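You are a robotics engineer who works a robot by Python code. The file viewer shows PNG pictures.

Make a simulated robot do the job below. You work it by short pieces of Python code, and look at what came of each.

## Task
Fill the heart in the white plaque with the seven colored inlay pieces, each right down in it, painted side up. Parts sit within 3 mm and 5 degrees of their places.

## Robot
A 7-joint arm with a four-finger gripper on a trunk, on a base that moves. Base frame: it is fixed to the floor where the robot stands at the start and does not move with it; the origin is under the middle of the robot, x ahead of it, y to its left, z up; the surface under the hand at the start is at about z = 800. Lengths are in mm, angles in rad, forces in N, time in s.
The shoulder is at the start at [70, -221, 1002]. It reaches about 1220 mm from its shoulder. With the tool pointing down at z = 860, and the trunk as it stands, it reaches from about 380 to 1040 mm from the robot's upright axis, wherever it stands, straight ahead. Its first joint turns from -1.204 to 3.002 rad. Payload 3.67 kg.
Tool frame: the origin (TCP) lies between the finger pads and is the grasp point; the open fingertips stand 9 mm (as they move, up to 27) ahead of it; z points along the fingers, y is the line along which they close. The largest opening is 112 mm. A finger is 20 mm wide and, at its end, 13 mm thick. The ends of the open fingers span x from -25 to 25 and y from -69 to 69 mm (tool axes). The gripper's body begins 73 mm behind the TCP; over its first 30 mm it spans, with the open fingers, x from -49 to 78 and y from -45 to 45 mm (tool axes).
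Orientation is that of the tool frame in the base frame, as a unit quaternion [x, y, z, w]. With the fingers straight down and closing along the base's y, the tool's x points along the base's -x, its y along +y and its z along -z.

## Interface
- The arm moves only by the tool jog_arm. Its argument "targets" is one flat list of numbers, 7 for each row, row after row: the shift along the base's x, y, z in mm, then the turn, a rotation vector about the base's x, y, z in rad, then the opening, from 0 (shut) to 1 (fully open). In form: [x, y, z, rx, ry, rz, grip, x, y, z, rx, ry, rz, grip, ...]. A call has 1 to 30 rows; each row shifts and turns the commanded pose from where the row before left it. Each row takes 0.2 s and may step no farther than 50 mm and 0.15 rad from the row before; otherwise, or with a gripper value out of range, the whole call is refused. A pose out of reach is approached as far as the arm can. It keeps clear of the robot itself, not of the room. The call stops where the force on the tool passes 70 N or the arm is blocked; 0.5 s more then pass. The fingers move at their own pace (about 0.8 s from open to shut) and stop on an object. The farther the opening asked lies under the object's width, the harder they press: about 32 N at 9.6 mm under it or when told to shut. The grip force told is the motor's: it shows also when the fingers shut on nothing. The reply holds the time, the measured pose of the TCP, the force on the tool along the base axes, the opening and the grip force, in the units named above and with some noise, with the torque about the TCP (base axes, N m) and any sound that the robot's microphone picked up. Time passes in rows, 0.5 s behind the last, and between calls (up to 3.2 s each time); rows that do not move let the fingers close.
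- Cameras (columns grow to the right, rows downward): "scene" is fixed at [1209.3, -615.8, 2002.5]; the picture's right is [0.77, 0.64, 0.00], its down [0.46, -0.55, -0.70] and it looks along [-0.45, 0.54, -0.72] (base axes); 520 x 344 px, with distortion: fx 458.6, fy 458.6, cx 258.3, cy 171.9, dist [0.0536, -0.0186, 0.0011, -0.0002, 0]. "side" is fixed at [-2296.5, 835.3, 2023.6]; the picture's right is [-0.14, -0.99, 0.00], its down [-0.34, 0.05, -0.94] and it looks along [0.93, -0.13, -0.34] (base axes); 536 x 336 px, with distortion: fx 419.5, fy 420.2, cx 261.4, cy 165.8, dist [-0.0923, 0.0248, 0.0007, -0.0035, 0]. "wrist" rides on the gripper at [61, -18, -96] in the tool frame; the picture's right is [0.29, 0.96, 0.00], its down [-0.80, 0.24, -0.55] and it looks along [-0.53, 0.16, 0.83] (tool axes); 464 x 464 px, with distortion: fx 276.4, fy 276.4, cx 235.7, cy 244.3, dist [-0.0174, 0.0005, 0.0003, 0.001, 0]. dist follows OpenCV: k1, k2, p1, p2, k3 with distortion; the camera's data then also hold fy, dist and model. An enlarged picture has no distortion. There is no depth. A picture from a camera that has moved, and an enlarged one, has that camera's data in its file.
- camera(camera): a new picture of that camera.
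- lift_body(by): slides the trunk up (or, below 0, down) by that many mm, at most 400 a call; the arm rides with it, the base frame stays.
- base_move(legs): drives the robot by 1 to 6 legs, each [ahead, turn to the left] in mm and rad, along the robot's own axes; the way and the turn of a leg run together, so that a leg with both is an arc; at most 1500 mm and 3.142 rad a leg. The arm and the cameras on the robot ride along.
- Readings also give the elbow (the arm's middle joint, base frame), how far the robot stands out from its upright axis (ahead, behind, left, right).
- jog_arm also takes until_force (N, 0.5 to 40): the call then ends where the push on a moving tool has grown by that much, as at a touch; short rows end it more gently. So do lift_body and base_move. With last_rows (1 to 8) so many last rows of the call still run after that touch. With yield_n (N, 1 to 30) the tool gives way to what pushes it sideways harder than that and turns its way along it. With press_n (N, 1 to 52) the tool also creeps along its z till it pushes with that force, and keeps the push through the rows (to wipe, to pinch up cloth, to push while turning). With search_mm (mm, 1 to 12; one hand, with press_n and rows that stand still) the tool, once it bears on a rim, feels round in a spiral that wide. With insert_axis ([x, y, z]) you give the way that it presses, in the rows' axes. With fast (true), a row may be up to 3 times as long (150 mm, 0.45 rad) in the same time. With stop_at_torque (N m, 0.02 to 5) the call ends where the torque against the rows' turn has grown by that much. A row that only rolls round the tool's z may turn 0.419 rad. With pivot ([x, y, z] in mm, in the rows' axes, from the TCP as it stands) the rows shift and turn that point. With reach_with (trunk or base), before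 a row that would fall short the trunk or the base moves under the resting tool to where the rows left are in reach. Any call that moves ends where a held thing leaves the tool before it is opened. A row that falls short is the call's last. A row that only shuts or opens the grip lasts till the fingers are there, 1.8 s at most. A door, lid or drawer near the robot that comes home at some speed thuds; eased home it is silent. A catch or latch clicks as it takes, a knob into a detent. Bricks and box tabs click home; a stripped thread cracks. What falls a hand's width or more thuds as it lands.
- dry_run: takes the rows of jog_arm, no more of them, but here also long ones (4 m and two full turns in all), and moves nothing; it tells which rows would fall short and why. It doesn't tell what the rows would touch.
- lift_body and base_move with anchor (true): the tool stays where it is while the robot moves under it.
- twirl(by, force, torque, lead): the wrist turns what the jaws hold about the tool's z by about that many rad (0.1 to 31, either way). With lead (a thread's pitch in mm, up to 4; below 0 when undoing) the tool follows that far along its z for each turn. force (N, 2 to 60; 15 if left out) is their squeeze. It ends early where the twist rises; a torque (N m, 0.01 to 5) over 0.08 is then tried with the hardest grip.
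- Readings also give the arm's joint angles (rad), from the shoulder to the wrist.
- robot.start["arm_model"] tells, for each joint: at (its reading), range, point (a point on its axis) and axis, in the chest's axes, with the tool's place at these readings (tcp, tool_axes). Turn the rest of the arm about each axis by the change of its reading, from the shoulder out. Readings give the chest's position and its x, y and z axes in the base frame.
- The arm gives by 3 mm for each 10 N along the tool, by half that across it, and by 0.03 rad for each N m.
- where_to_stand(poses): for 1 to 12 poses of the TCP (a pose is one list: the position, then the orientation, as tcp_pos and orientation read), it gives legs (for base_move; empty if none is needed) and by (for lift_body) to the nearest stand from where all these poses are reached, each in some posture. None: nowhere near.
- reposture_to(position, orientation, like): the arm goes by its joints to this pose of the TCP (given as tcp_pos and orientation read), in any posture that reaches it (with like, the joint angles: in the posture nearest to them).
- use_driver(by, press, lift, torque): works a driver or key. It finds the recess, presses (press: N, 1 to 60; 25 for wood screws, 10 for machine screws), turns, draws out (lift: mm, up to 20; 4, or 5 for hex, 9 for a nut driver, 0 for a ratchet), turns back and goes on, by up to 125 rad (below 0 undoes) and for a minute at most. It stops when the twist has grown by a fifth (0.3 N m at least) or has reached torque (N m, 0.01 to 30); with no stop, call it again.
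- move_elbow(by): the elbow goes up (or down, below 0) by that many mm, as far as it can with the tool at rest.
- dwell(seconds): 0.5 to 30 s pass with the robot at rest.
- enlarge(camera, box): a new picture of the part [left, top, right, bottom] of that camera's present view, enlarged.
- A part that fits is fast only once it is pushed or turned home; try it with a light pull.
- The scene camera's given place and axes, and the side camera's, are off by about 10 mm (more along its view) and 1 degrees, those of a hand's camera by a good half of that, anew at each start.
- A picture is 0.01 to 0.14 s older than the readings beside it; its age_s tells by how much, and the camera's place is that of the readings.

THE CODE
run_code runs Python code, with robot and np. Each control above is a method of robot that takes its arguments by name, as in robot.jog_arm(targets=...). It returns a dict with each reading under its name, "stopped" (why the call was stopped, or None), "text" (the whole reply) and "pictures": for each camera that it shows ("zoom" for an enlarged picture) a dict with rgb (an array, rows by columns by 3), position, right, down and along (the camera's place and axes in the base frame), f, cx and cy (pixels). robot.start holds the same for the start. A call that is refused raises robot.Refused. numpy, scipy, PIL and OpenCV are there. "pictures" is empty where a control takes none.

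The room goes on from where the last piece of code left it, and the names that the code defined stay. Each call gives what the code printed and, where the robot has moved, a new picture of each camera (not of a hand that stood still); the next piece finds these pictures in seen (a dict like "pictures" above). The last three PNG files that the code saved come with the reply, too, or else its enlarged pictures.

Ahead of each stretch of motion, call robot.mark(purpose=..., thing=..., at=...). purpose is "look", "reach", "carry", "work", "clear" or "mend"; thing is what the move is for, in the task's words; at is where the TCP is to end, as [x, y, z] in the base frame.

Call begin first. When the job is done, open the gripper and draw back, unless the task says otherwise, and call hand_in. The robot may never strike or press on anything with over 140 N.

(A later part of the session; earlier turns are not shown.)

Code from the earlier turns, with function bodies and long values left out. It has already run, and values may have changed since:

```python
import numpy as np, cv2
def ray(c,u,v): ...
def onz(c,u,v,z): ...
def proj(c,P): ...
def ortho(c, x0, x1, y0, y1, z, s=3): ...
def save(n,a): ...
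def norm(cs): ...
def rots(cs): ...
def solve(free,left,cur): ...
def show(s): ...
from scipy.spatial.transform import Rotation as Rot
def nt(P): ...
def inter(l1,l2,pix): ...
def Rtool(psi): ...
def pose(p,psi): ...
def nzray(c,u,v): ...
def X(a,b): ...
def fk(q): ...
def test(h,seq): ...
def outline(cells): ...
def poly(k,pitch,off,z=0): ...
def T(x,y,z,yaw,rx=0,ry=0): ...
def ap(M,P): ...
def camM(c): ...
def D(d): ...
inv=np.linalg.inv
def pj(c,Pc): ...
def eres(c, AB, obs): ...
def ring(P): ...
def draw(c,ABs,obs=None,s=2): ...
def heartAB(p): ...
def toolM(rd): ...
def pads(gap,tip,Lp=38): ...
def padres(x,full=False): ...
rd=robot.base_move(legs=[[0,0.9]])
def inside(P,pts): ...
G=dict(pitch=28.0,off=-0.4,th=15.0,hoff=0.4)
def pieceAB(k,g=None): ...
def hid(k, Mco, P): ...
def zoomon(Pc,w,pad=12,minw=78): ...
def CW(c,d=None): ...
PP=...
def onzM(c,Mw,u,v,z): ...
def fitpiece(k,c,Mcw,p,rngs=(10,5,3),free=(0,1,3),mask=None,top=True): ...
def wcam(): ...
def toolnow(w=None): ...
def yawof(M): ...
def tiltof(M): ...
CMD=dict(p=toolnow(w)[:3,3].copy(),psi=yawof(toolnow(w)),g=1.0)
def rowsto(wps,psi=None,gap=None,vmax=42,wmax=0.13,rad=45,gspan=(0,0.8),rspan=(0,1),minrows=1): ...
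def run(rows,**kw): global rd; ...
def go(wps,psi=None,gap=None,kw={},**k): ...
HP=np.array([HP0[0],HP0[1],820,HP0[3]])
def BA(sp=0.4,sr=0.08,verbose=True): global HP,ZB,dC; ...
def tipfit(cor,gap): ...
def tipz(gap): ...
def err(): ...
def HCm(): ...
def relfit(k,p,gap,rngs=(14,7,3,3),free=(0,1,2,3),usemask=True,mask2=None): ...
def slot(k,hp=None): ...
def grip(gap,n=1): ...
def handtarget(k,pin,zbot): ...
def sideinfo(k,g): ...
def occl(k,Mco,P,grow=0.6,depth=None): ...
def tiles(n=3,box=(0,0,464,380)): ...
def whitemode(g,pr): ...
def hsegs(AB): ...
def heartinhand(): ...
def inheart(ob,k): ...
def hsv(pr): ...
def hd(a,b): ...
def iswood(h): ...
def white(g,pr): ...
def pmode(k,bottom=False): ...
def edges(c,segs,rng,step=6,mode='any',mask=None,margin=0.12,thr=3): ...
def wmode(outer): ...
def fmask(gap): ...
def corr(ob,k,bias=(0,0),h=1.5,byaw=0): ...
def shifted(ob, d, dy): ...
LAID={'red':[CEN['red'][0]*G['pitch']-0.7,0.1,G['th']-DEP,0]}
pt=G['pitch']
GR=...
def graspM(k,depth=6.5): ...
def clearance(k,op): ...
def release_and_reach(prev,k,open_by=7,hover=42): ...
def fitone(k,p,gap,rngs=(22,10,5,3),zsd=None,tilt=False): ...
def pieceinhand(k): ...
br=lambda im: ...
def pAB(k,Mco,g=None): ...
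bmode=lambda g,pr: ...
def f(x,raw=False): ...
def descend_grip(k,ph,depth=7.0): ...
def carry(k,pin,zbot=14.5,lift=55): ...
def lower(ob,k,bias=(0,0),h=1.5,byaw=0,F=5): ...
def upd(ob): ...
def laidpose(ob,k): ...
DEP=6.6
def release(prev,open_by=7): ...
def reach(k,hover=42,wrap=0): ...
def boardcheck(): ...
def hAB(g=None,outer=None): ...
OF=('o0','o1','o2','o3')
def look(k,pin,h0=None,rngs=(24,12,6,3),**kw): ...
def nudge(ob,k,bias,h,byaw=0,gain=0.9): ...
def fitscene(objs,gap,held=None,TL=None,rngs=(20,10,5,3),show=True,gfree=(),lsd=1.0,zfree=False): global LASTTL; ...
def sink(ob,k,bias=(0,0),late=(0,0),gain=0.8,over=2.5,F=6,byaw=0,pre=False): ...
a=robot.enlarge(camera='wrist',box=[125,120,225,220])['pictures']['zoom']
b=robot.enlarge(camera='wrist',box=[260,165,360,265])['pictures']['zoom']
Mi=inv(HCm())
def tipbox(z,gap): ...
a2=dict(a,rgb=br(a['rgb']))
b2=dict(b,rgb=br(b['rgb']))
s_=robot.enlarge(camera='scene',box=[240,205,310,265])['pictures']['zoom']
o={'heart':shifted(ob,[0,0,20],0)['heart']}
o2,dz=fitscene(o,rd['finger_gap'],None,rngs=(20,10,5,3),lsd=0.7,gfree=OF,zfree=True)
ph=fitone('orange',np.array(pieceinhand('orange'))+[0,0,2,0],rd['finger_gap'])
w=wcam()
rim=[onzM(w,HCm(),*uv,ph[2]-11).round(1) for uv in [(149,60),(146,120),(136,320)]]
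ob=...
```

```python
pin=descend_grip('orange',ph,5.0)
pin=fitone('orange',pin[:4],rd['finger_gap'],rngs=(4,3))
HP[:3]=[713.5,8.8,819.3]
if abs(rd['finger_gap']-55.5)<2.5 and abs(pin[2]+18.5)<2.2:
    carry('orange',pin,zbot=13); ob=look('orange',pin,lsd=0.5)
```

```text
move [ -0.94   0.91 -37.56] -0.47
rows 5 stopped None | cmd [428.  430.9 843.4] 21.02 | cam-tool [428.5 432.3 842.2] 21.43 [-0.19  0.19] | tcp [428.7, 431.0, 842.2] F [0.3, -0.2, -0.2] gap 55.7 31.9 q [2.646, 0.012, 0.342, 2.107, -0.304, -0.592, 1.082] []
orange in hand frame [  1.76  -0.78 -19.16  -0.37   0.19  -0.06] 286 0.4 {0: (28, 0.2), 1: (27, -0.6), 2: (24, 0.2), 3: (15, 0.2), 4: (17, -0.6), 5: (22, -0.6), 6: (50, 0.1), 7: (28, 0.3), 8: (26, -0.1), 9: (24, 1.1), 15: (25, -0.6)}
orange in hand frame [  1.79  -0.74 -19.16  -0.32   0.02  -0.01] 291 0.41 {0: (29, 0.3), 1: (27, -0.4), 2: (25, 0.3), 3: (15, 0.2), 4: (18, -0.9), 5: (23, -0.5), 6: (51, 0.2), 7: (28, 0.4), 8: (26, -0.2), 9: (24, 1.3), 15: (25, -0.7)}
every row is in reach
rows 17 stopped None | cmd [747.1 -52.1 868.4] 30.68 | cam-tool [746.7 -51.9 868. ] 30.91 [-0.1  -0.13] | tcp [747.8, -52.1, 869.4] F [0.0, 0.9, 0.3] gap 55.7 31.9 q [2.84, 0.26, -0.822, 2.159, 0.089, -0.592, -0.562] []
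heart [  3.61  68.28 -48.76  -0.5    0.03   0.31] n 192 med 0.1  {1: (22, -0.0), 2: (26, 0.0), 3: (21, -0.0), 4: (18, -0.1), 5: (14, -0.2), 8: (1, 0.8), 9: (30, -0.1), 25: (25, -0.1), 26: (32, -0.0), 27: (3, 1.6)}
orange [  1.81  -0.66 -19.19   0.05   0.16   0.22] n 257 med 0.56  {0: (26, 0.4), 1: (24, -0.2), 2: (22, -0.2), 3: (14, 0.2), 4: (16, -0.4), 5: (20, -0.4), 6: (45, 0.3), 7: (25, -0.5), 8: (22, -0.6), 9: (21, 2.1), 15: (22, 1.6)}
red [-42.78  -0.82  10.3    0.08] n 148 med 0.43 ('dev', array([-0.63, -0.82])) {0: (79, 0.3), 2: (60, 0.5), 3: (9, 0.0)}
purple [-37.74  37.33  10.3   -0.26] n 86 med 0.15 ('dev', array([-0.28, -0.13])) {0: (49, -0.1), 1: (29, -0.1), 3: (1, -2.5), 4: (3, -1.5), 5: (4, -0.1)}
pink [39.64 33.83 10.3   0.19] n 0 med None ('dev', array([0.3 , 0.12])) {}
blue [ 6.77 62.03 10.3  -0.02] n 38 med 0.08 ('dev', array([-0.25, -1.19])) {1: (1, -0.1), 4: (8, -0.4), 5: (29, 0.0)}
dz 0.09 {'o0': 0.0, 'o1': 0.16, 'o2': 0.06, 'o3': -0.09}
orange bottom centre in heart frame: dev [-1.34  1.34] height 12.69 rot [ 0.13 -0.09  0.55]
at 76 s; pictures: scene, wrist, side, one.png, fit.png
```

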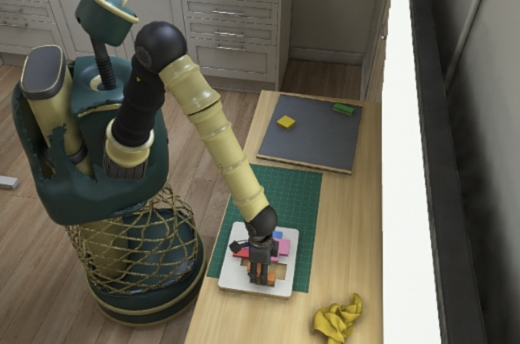

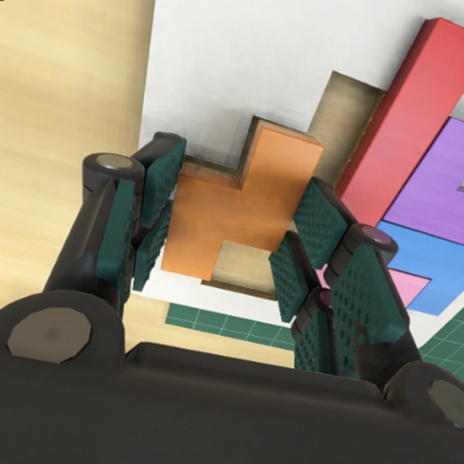

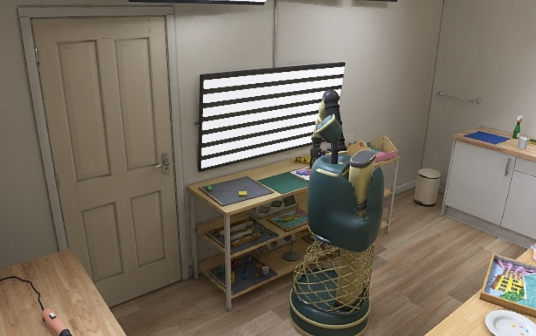

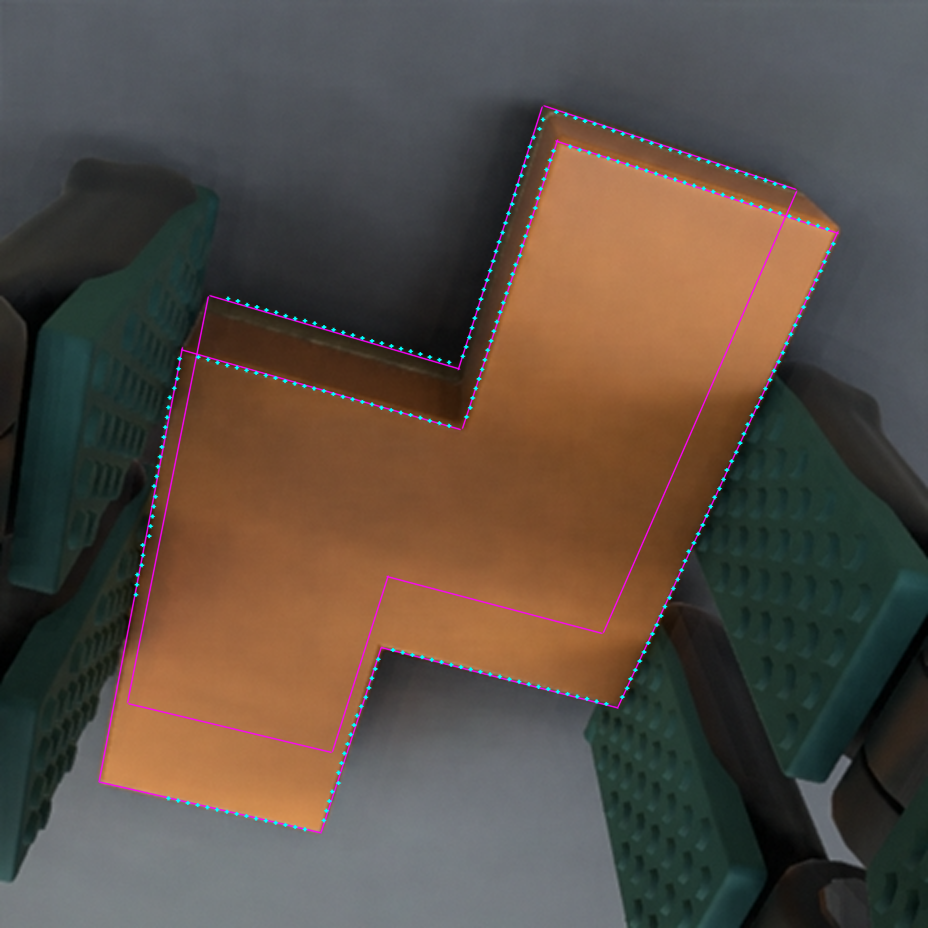

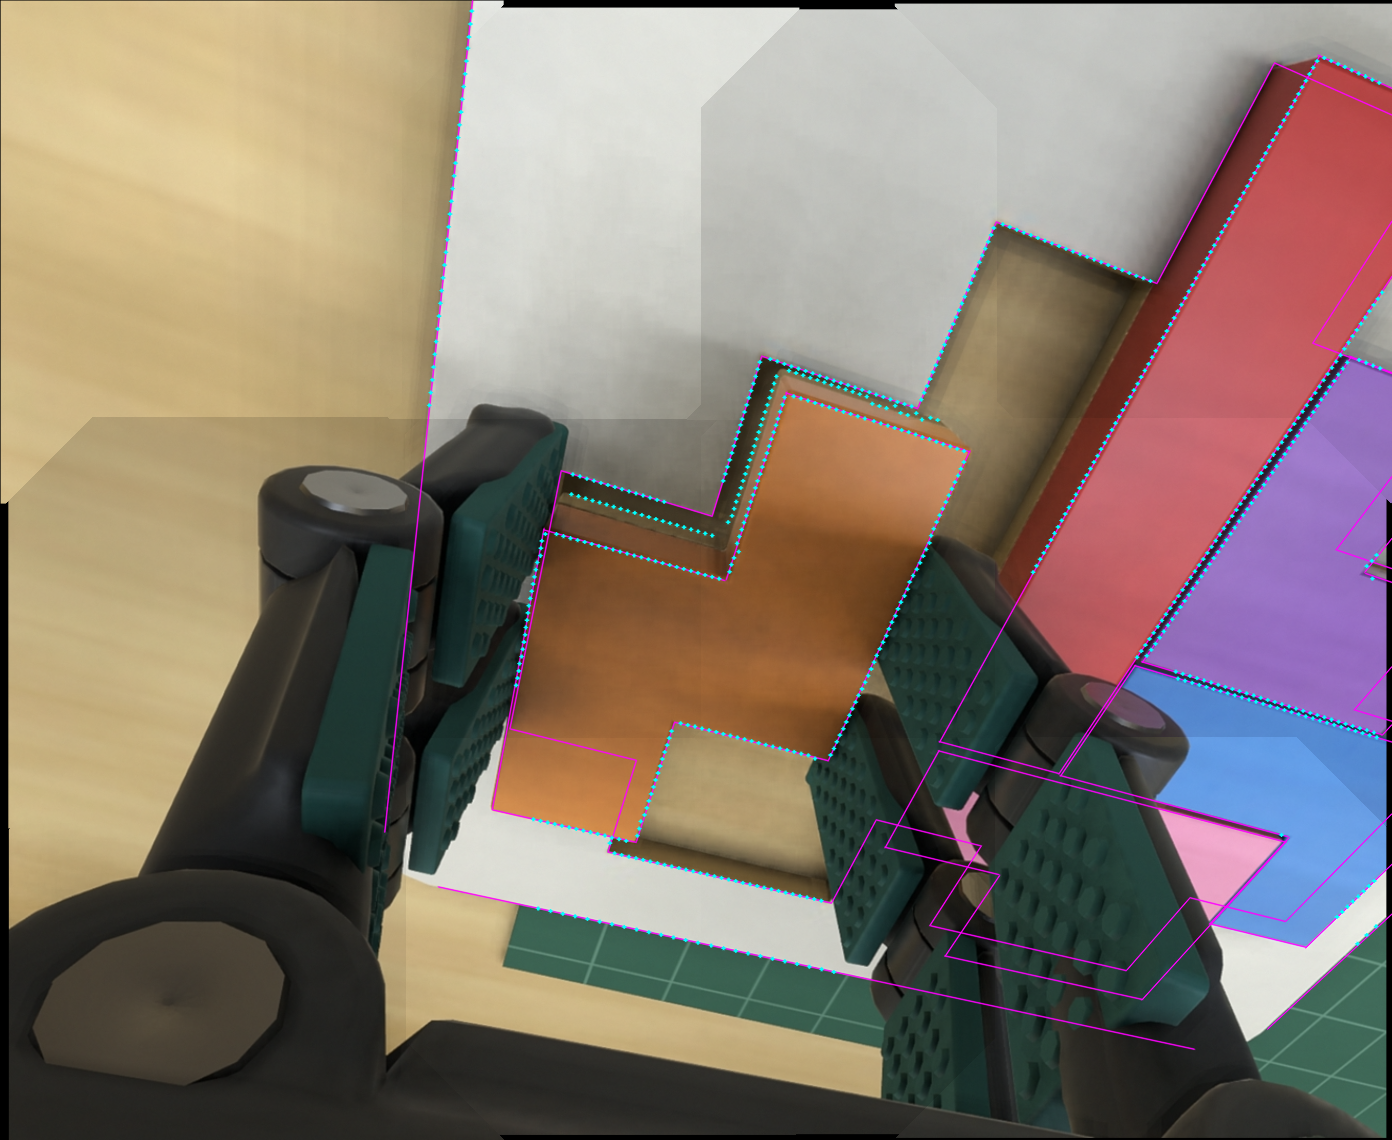

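```python
robot.mark(purpose='carry',thing='orange inlay piece',at=[749,-52,849])
ob=lower(ob,'orange',(0,0.7),2.2,byaw=0.1)
ob=look('orange',ob['orange'],ob['heart'],rngs=(16,6,3),lsd=0.4)
```

```text
orange bottom centre in heart frame: dev [-1.34  1.34] height 12.69 rot [ 0.13 -0.09  0.55]
move [  1.48   0.14 -10.49] -0.45
rows 5 stopped None | cmd [748.6 -51.9 857.9] 30.23 | cam-tool [747.2 -51.7 857.9] 30.38 [-0.02 -0.02] | tcp [747.9, -52.4, 858.0] F [-0.1, -0.4, -0.5] gap 55.7 32.1 q [2.827, 0.274, -0.817, 2.159, 0.093, -0.574, -0.557] []
heart [  1.97  68.55 -38.42  -0.01   0.06   0.22] n 183 med 0.12  {1: (23, -0.0), 2: (28, -0.0), 3: (22, -0.2), 4: (18, -0.1), 8: (4, 0.6), 9: (31, -0.1), 25: (23, -0.1), 26: (33, 0.0), 27: (1, 3.0)}
orange [  1.81  -0.66 -19.21   0.02   0.15   0.19] n 258 med 0.48  {0: (26, 0.4), 1: (24, -0.3), 2: (22, 0.1), 3: (14, 0.3), 4: (16, -0.2), 5: (20, -0.4), 6: (45, 0.1), 7: (25, -0.3), 8: (23, -0.5), 9: (21, 1.9), 15: (22, 1.7)}
red [-42.36  -0.77  10.3    0.08] n 140 med 0.41 ('dev', array([-0.21, -0.77])) {0: (88, 0.3), 2: (51, 0.6), 3: (1, -0.5)}
purple [-37.78  37.4   10.3   -0.29] n 75 med 0.1 ('dev', array([-0.32, -0.06])) {0: (47, -0.0), 1: (28, -0.0)}
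pink [39.54 33.77 10.3   0.27] n 4 med 1.69 ('dev', array([0.2 , 0.06])) {4: (2, -3.0), 5: (2, 0.3)}
blue [ 6.74 62.28 10.3  -0.  ] n 37 med 0.11 ('dev', array([-0.28, -0.94])) {1: (4, -0.2), 2: (3, 0.5), 4: (4, -1.7), 5: (26, 0.0)}
dz -0.01 {'o0': 0.0, 'o1': 0.16, 'o2': 0.01, 'o3': -0.02}
orange bottom centre in heart frame: dev [-0.22  1.08] height 2.38 rot [ 0.1  -0.03  0.03]
at 77 s; pictures: scene, wrist, side, fit.png
```

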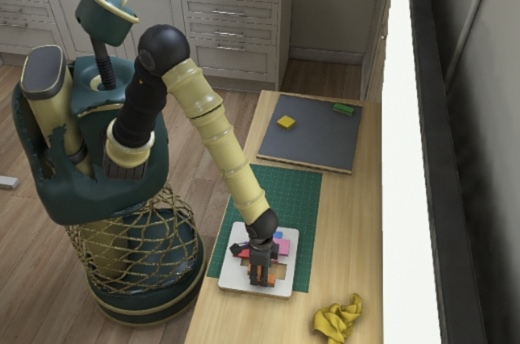

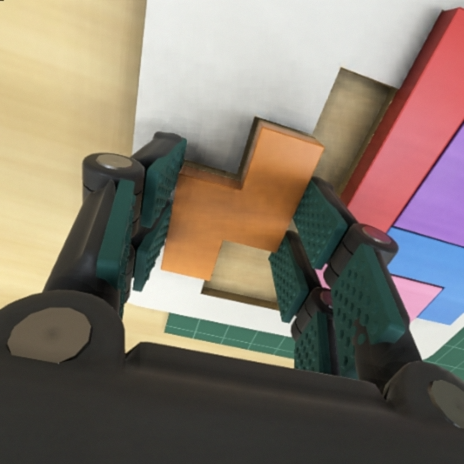

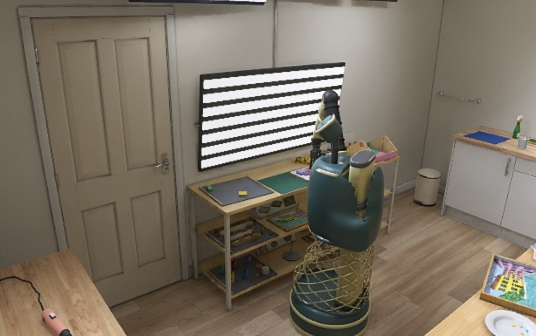

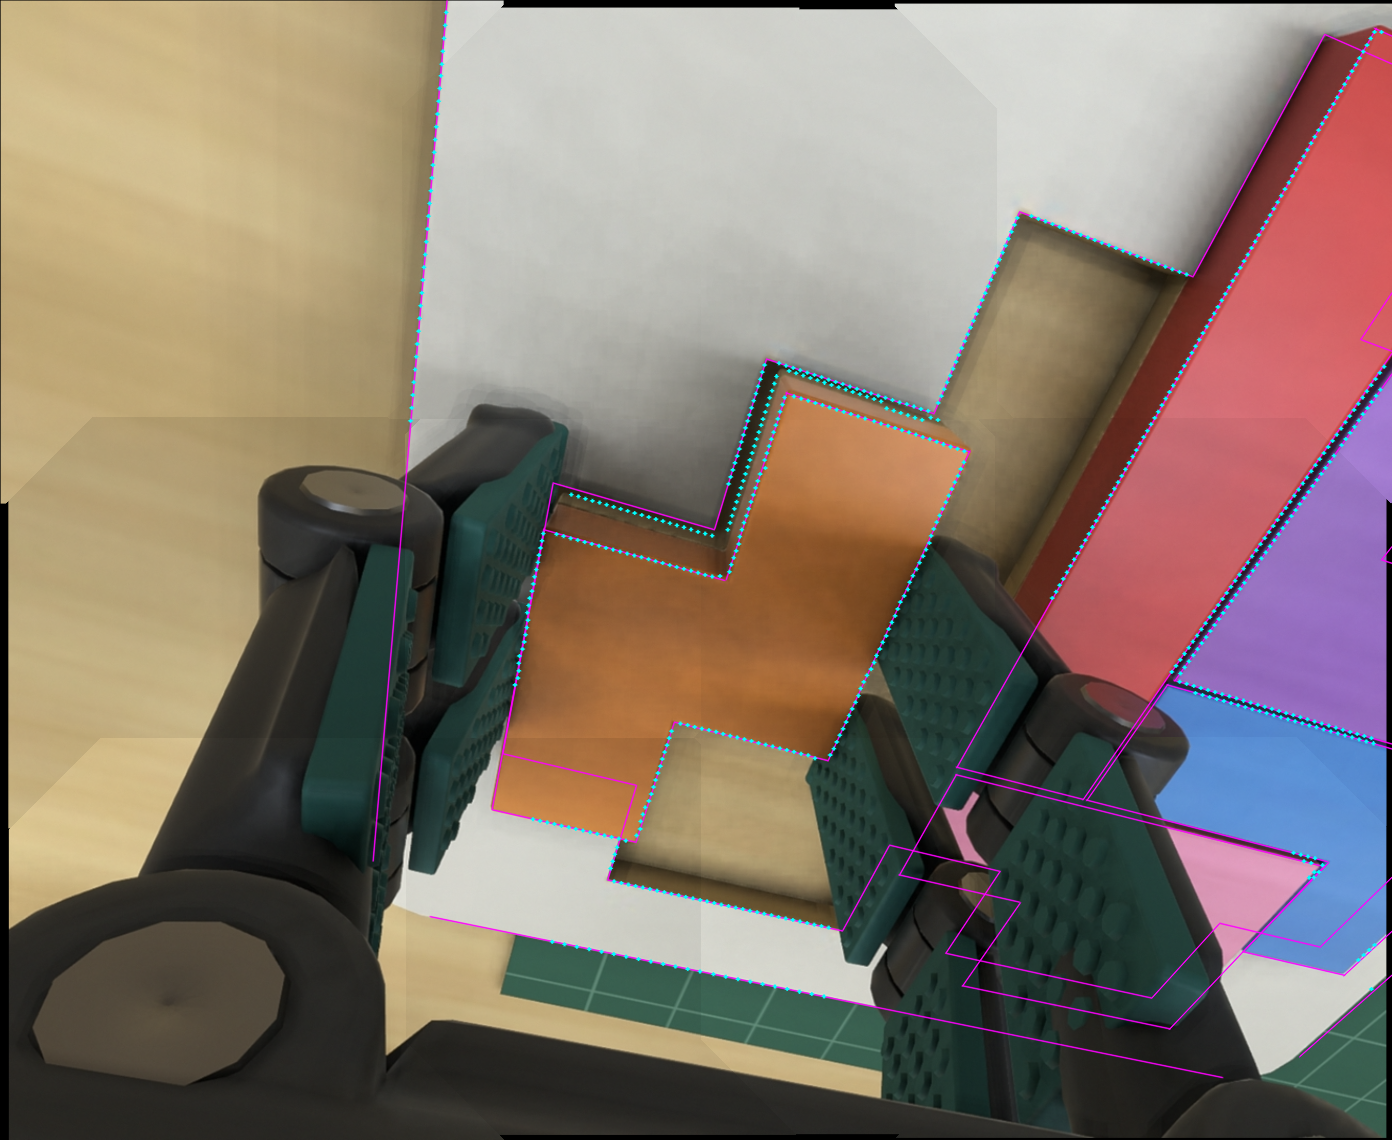

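```python
def sink(ob,k,bias=(0,0),late=(0,0),gain=0.8,over=2.5,F=6,byaw=0,pre=False,li=-2):
    d,dy=corr(ob,k,bias,-DEP,byaw); n_=int(np.ceil((abs(d[2])+over)/2.3)); R_=np.zeros((n_,7)); R_[:,6]=CMD['g']; R_[:,2]=(d[2]-over)/n_
    if pre: R_=np.vstack([[0,0,0,0,0,0,CMD['g']],R_]); n_+=1
    R_[0,:2]=d[:2]*gain; R_[0,5]=np.radians(dy)*gain
    lt=Rot.from_euler('z',HP[3],degrees=True).apply([*late,0])[:2]; R_[li,:2]+=lt
    z0=(toolnow()[2,3]+rd['tcp_pos'][2])/2; run(R_,until_force=F); went=(toolnow()[2,3]+rd['tcp_pos'][2])/2-z0; print('expected',d[2].round(1),'went',went.round(1),rd['torque'])
    if abs(went-d[2])>2.0: d[2]=went
    d[:2]=d[:2]*gain+lt
    return shifted(ob,d,dy*gain)
ob=sink(ob,'orange',(0.15,0.4),late=(-0.3,-1.4),li=-3,gain=0.9)
ob=look('orange',ob['orange'],ob['heart'],rngs=(18,8,4,3),lsd=0.4)
```

```text
orange bottom centre in heart frame: dev [-0.22  1.08] height 2.38 rot [ 0.1  -0.03  0.03]
rows 5 stopped stopped in row 5: the force on the tool changed by as much as was asked; the commanded pose now lies on the row's line, as far along as the tool got | cmd [748.7 -52.7 848.9] 30.37 | cam-tool [748.7 -52.7 848.9] 30.37 [-0.02 -0.01] | tcp [749.0, -53.1, 848.7] F [-1.2, 0.5, 1.6] gap 55.7 31.7 q [2.815, 0.288, -0.815, 2.159, 0.091, -0.557, -0.559] []
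expected -9.0 went -9.2 [-0.01, 0.05, 0.03]
heart [  1.95  70.29 -29.09  -0.13   0.02   0.14] n 175 med 0.1  {1: (25, -0.1), 2: (30, -0.1), 3: (24, 0.0), 8: (9, 0.2), 9: (31, -0.1), 25: (23, -0.1), 26: (33, 0.0)}
orange [  1.84  -0.65 -19.22  -0.07  -0.03   0.13] n 192 med 0.43  {0: (26, -0.3), 1: (24, -0.1), 2: (22, 0.4), 3: (14, 0.0), 4: (16, -0.9), 5: (20, -0.4), 6: (45, 0.3), 7: (25, -0.1)}
red [-42.54  -0.75  10.3    0.13] n 120 med 0.44 ('dev', array([-0.4 , -0.75])) {0: (79, 0.3), 2: (41, 0.7)}
purple [-37.8   37.46  10.3   -0.3 ] n 62 med 0.08 ('dev', array([-0.34, -0.  ])) {0: (39, 0.0), 1: (23, -0.0)}
pink [39.48 33.7  10.3   0.32] n 10 med 0.5 ('dev', array([ 0.14, -0.02])) {4: (4, -2.4), 5: (6, 0.1)}
blue [ 6.72 62.35 10.3   0.04] n 36 med 0.09 ('dev', array([-0.3 , -0.87])) {1: (7, -0.2), 2: (6, 0.3), 5: (23, 0.0)}
dz -0.05 {'o0': -0.0, 'o1': 0.17, 'o2': 0.02, 'o3': -0.0}
orange bottom centre in heart frame: dev [ 0.02 -0.72] height -7.0 rot [-0.05 -0.01  0.06]
at 79 s; pictures: scene, wrist, side, fit.png
```

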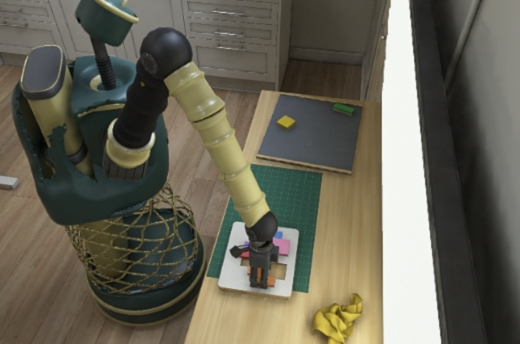

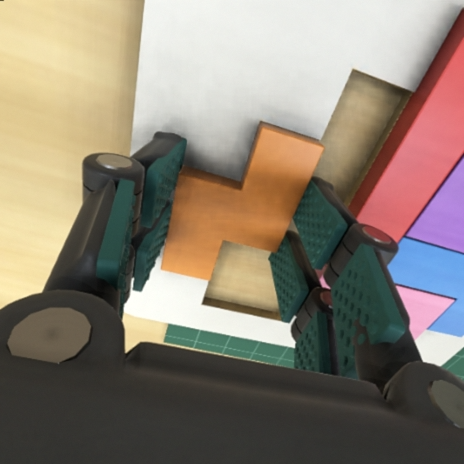

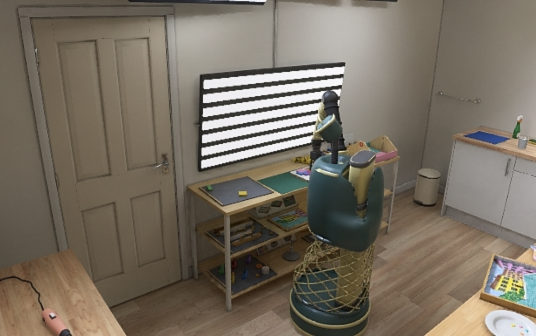

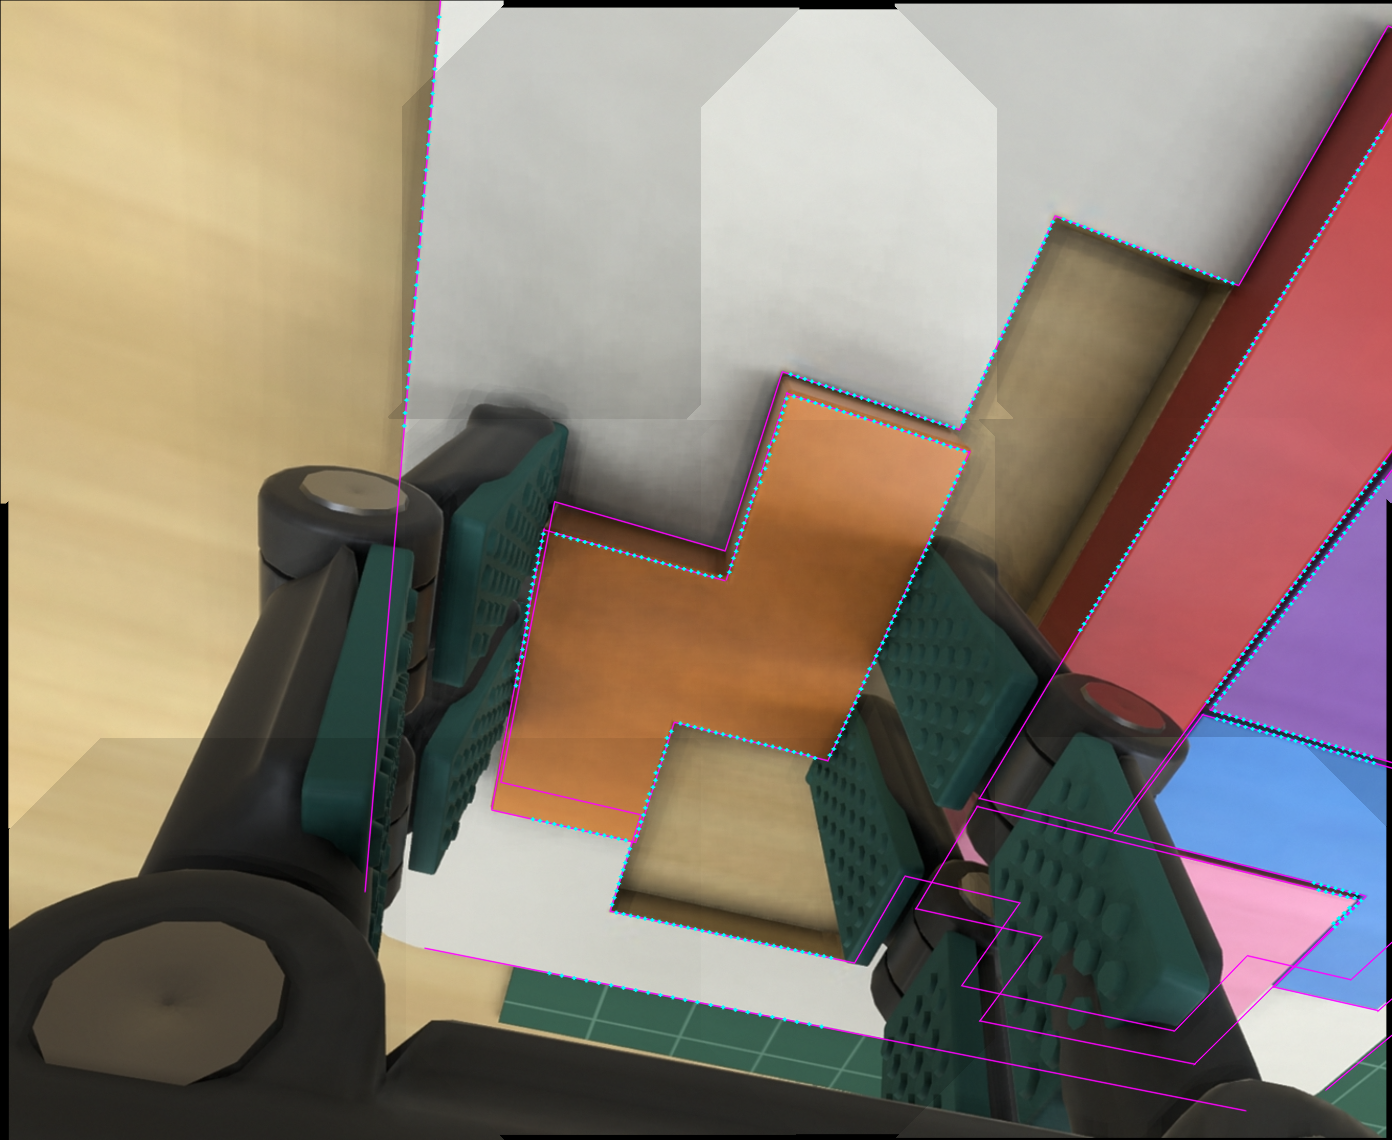

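```python
LAID['orange']=laidpose(ob,'orange')
for k in('red','purple','blue'): LAID[k]=list(ob[k][:4])
LAID['red'][0]=-42.72
GR['green']=((-pt,-pt-14.6),90,3*pt-.6)
release('orange')
o={'heart':shifted(ob,[0,0,20],0)['heart']}; o['heart'][4:]=0; o.update(LAID)
o2,dz=fitscene(o,rd['finger_gap'],None,rngs=(20,10,5,3),lsd=0.5,gfree=OF,zfree=True)
ZB=823.7
for k in('green','yellow'): PP[k][2]=ZB
reach('green',hover=40)
print(np.round(pieceinhand('green'),1)); ph=fitone('green',np.array(pieceinhand('green')),rd['finger_gap'],rngs=(30,12,5,3)); boardcheck()
```

```text
rows 3 stopped None | cmd [748.7 -52.7 868.9] 30.37 | cam-tool [748.5 -54.3 868.3] 30.47 [-0.14  0.1 ] | tcp [748.9, -53.6, 866.8] F [0.2, 0.7, -0.2] gap 62.9 0.0 q [2.841, 0.265, -0.827, 2.154, 0.087, -0.597, -0.559] []
heart [  3.2   71.52 -48.94  -0.16  -0.04   0.16] n 167 med 0.08  {1: (21, -0.0), 2: (26, -0.1), 3: (21, 0.0), 8: (9, -0.1), 9: (30, -0.0), 25: (29, -0.1), 26: (29, 0.0), 27: (2, 1.5)}
red [-42.59  -1.35  11.3    0.06] n 143 med 0.1 ('dev', array([-0.44, -1.35])) {0: (79, 0.1), 2: (57, 0.1), 3: (7, -0.0)}
purple [-37.83  37.45  10.32  -0.22] n 81 med 0.08 ('dev', array([-0.37, -0.01])) {0: (48, -0.0), 1: (31, -0.0), 5: (2, 0.0)}
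pink [39.64 33.83 10.3   0.19] n 0 med None ('dev', array([0.3 , 0.12])) {}
blue [ 6.71 62.34 10.09  0.11] n 31 med 0.04 ('dev', array([-0.31, -0.87])) {4: (6, 0.0), 5: (25, 0.0)}
orange [ -0.03 -71.05   9.99   0.03] n 191 med 0.41 ('dev', array([-0.03, -0.81])) {0: (22, -0.2), 1: (22, -0.4), 2: (35, 0.2), 3: (17, -0.1), 4: (15, -0.4), 5: (18, -0.6), 6: (41, 0.9), 7: (21, -0.2)}
dz 0.01 {'o0': 0.0, 'o1': 0.17, 'o2': 0.03, 'o3': -0.06}
target [505.1 781.9 875.4] 100.1 {'yellow': 156}
every row is in reach
rows 21 stopped None | cmd [505.1 781.9 875.4] 100.07 | cam-tool [504.5 781.1 873.3] 100.0 [-0.01 -0.1 ] | tcp [504.3, 780.0, 873.8] F [0.3, -0.1, -0.5] gap 98.2 0.0 q [2.171, -0.255, 0.262, 0.998, -0.084, -1.154, -0.454] []
[ 15.3  -0.7 -49.6 -89.9]
green in hand frame [ 16.83  -0.98 -48.21 -89.78  -0.03  -0.1 ] 238 0.36 {0: (71, 0.3), 1: (19, -0.4), 2: (65, 0.7), 3: (18, -0.8), 4: (65, 0.1)}
at 85 s; pictures: scene, wrist, side, fit.png, one.png, board.png
```

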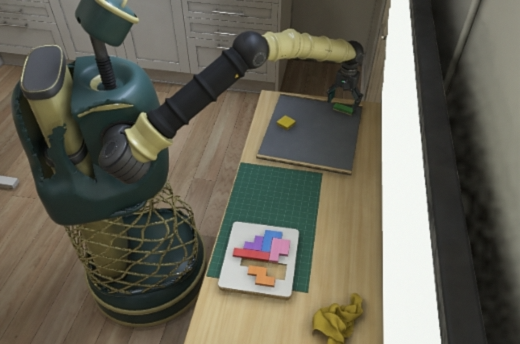

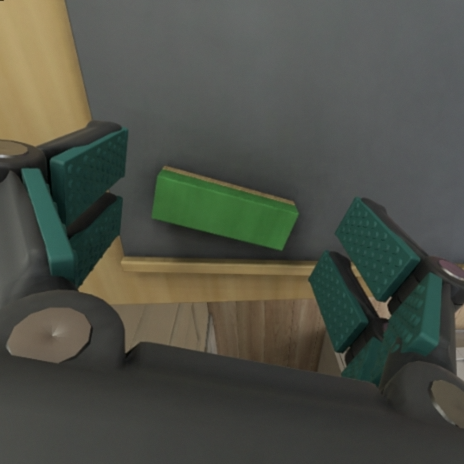

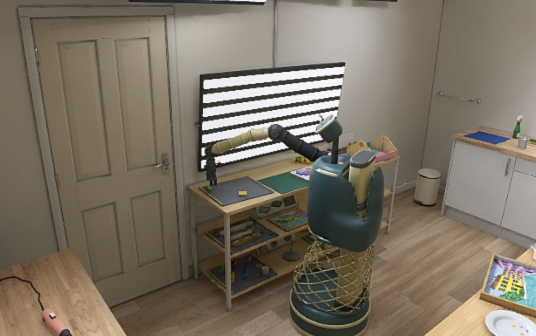

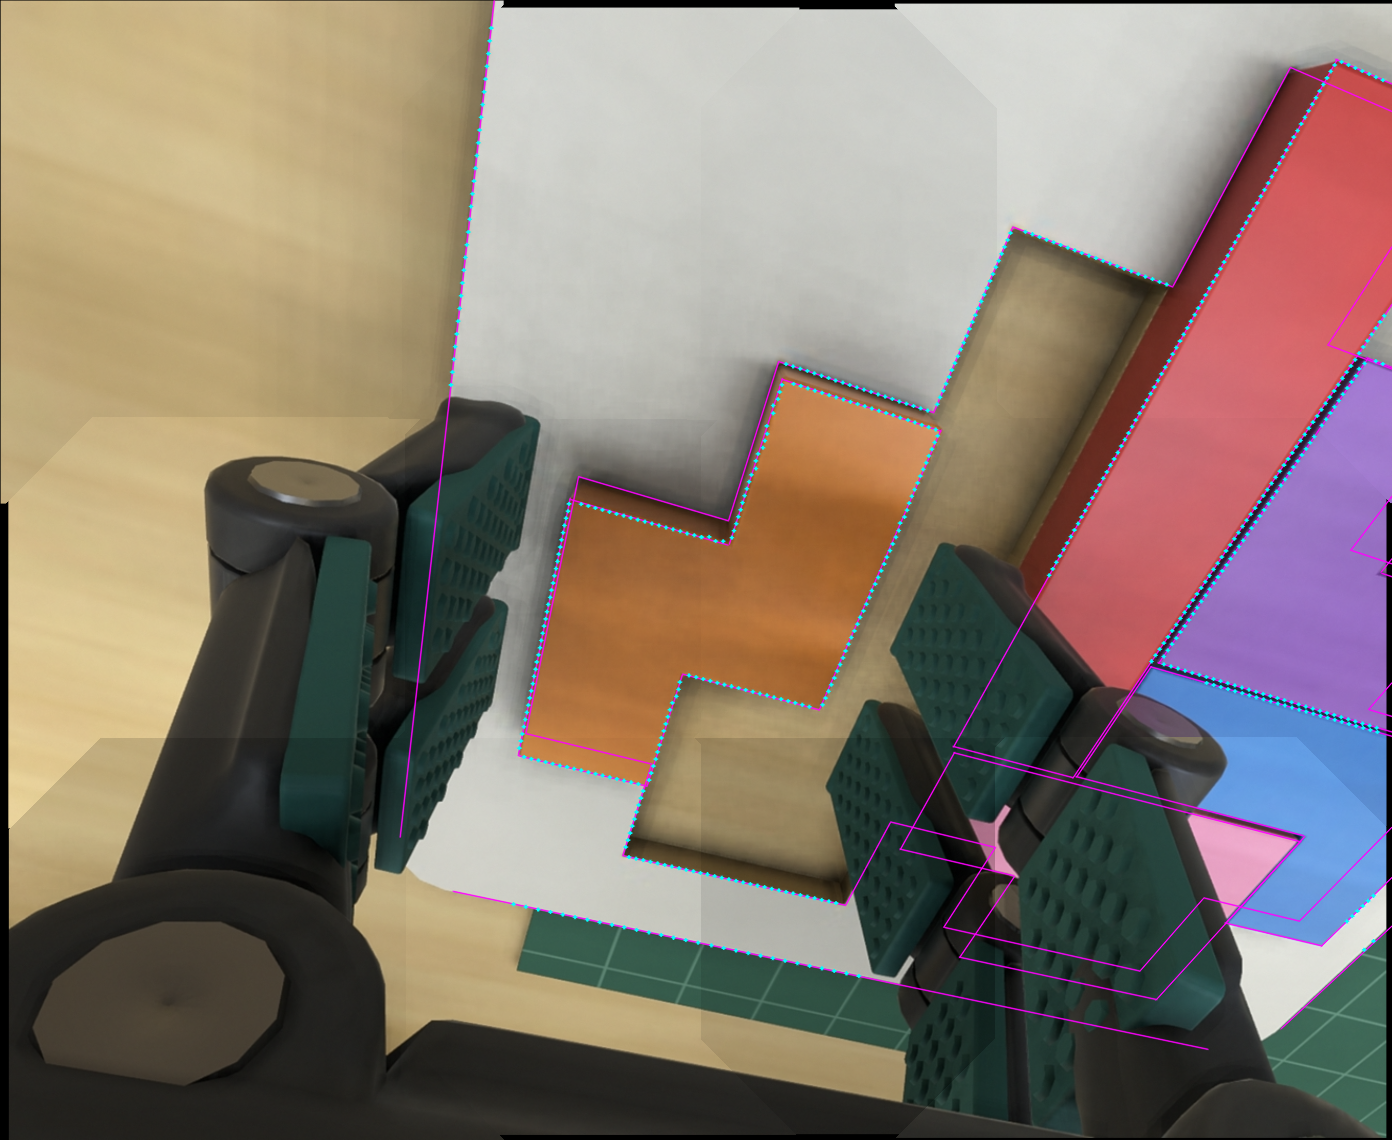

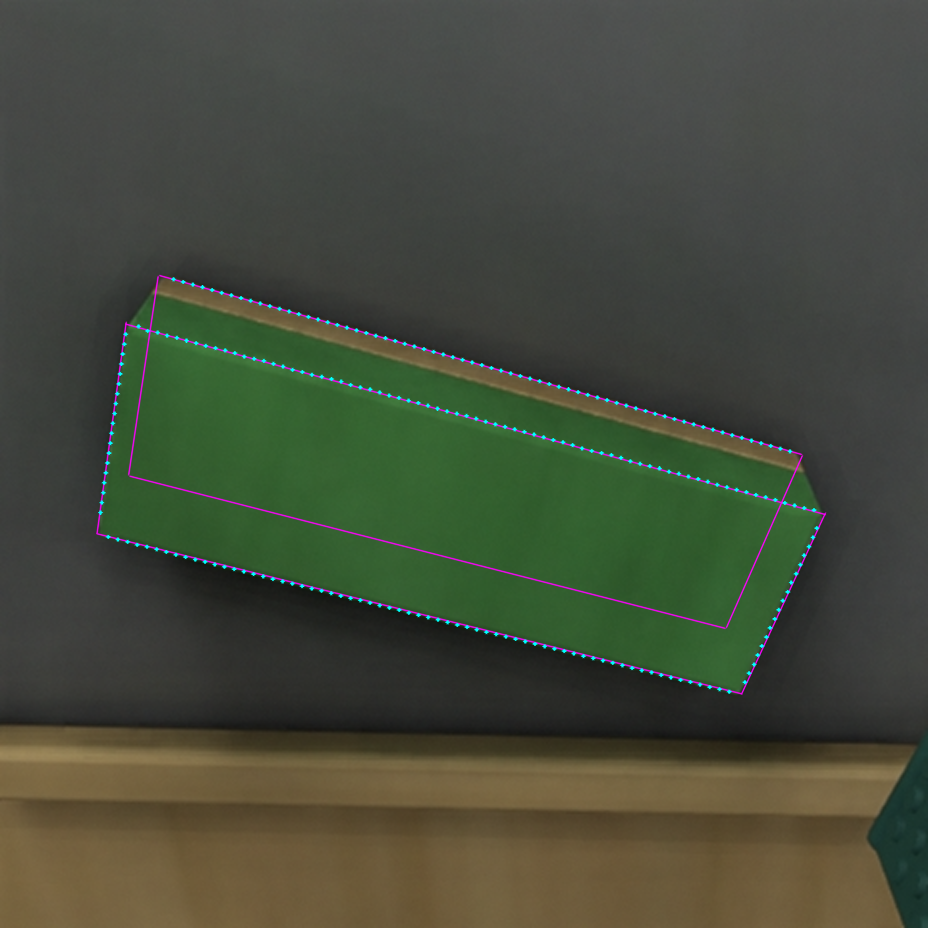

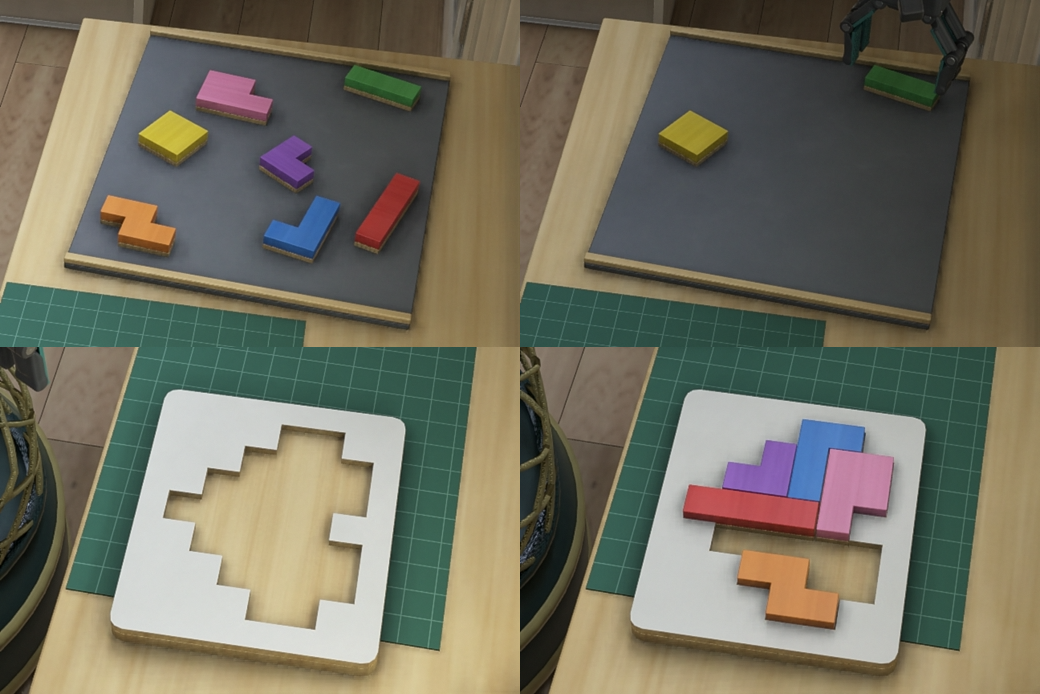

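```python
LAID['orange']=[o2['orange'][0],o2['orange'][1],G['th']-DEP,o2['orange'][3]]
cz=zoomon(ap(inv(HCm())@T(*pieceinhand('green')),pieceAB('green')[:,0]),wcam(),pad=20)
zb=ph[2]-G['th']
for u,vs in((880,(745,778,815)),(450,(735,768,806))):
    print(onzM(cz,HCm(),u/2,vs[0]/2,zb).round(1),[onzM(cz,HCm(),u/2,vs[1]/2,zb+h).round(1) for h in(4,6,8,10)])
```

```text
[ 43.1  70.5 -65.1] [array([ 46.2,  71. , -61.1]), array([ 44.9,  69.9, -59.1]), array([ 43.6,  68.8, -57.1]), array([ 42.3,  67.7, -55.1])]
[ 59.6   8.7 -65.1] [array([ 62.5,   9.7, -61.1]), array([ 61. ,   9.3, -59.1]), array([ 59.5,   9. , -57.1]), array([ 58. ,   8.7, -55.1])]
at 85 s; pictures: 553_zoom.png
```

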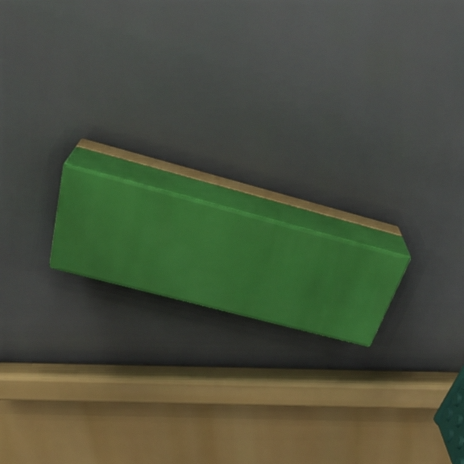

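```python
pin=descend_grip('green',ph,5.0)
pin=fitone('green',pin[:4],rd['finger_gap'],rngs=(4,3))
if abs(rd['finger_gap']-83.5)<2.5 and abs(pin[2]+13.3)<2.2 and 12.5<pin[0]<16.5:
    HP[:3]=[713.2,8.8,819.3]
    carry('green',pin,zbot=14.5); ob=look('green',pin,lsd=0.5)
```

```text
move [ -0.06   2.25 -35.03] 0.22
rows 5 stopped None | cmd [505.  784.1 840.4] 100.29 | cam-tool [505.5 782.9 840.1] 100.52 [ 0.02 -0.16] | tcp [504.2, 782.0, 838.9] F [-0.6, -0.2, 1.0] gap 83.7 29.9 q [2.133, -0.258, 0.257, 0.998, -0.091, -1.119, -0.459] []
green in hand frame [ 14.6   -1.55 -14.57 -90.22  -0.16  -0.4 ] 233 0.12 {0: (73, 0.0), 1: (12, -4.4), 2: (65, 0.1), 3: (17, -0.2), 4: (66, 0.1)}
green in hand frame [ 14.52  -1.74 -14.38 -90.12   0.    -0.08] 226 0.15 {0: (74, 0.2), 2: (67, 0.1), 3: (18, 0.0), 4: (67, -0.1)}
every row is in reach
rows 22 stopped None | cmd [709.  -43.  865.1] 120.49 | cam-tool [710.7 -44.7 864.1] 120.57 [0.19 0.13] | tcp [711.2, -46.6, 864.9] F [0.0, -0.6, 0.2] gap 83.7 30.7 q [2.89, 0.25, -0.803, 2.243, 0.028, -0.548, -2.058] []
heart [ 45.25 -32.66 -45.43 -90.29  -0.05   0.38] n 205 med 0.15  {1: (1, 0.3), 2: (17, -0.4), 4: (18, 0.2), 5: (21, -0.1), 6: (25, 1.1), 8: (22, -0.6), 9: (17, -0.1), 24: (33, 0.0), 26: (51, 0.0)}
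green [ 14.8   -1.63 -14.7  -90.02   0.11   0.26] n 215 med 0.23  {0: (71, -0.2), 2: (62, -0.1), 3: (18, 0.0), 4: (64, 0.1)}
red [-43.09  -0.34  10.3    0.09] n 74 med 0.12 ('dev', array([-0.95, -0.34])) {1: (7, -0.2), 2: (67, 0.0)}
purple [-37.73  37.45  10.3   -0.26] n 104 med 0.11 ('dev', array([-0.27, -0.01])) {0: (33, 0.0), 1: (22, -0.1), 2: (14, -0.1), 3: (9, -0.2), 4: (15, -0.0), 5: (11, -0.0)}
pink [39.65 33.83 10.3   0.2 ] n 11 med 0.03 ('dev', array([0.32, 0.12])) {5: (11, -0.0)}
blue [ 6.75 61.9  10.3   0.11] n 23 med 0.1 ('dev', array([-0.27, -1.31])) {0: (17, 0.1), 1: (6, 0.0)}
orange [ -0.17 -70.73  10.3   -0.28] n 128 med 0.43 ('dev', array([-0.17, -0.49])) {0: (23, -0.2), 3: (29, -0.1), 4: (26, -0.0), 5: (4, -0.6), 6: (26, 1.0), 7: (20, -0.3)}
dz -0.22 {'o0': 0.14, 'o1': 0.0, 'o2': 0.12, 'o3': 0.0}
green bottom centre in heart frame: dev [-2.8  -2.68] height 13.65 rot [0.12 0.16 0.27]
at 92 s; pictures: scene, wrist, side, one.png, fit.png
```

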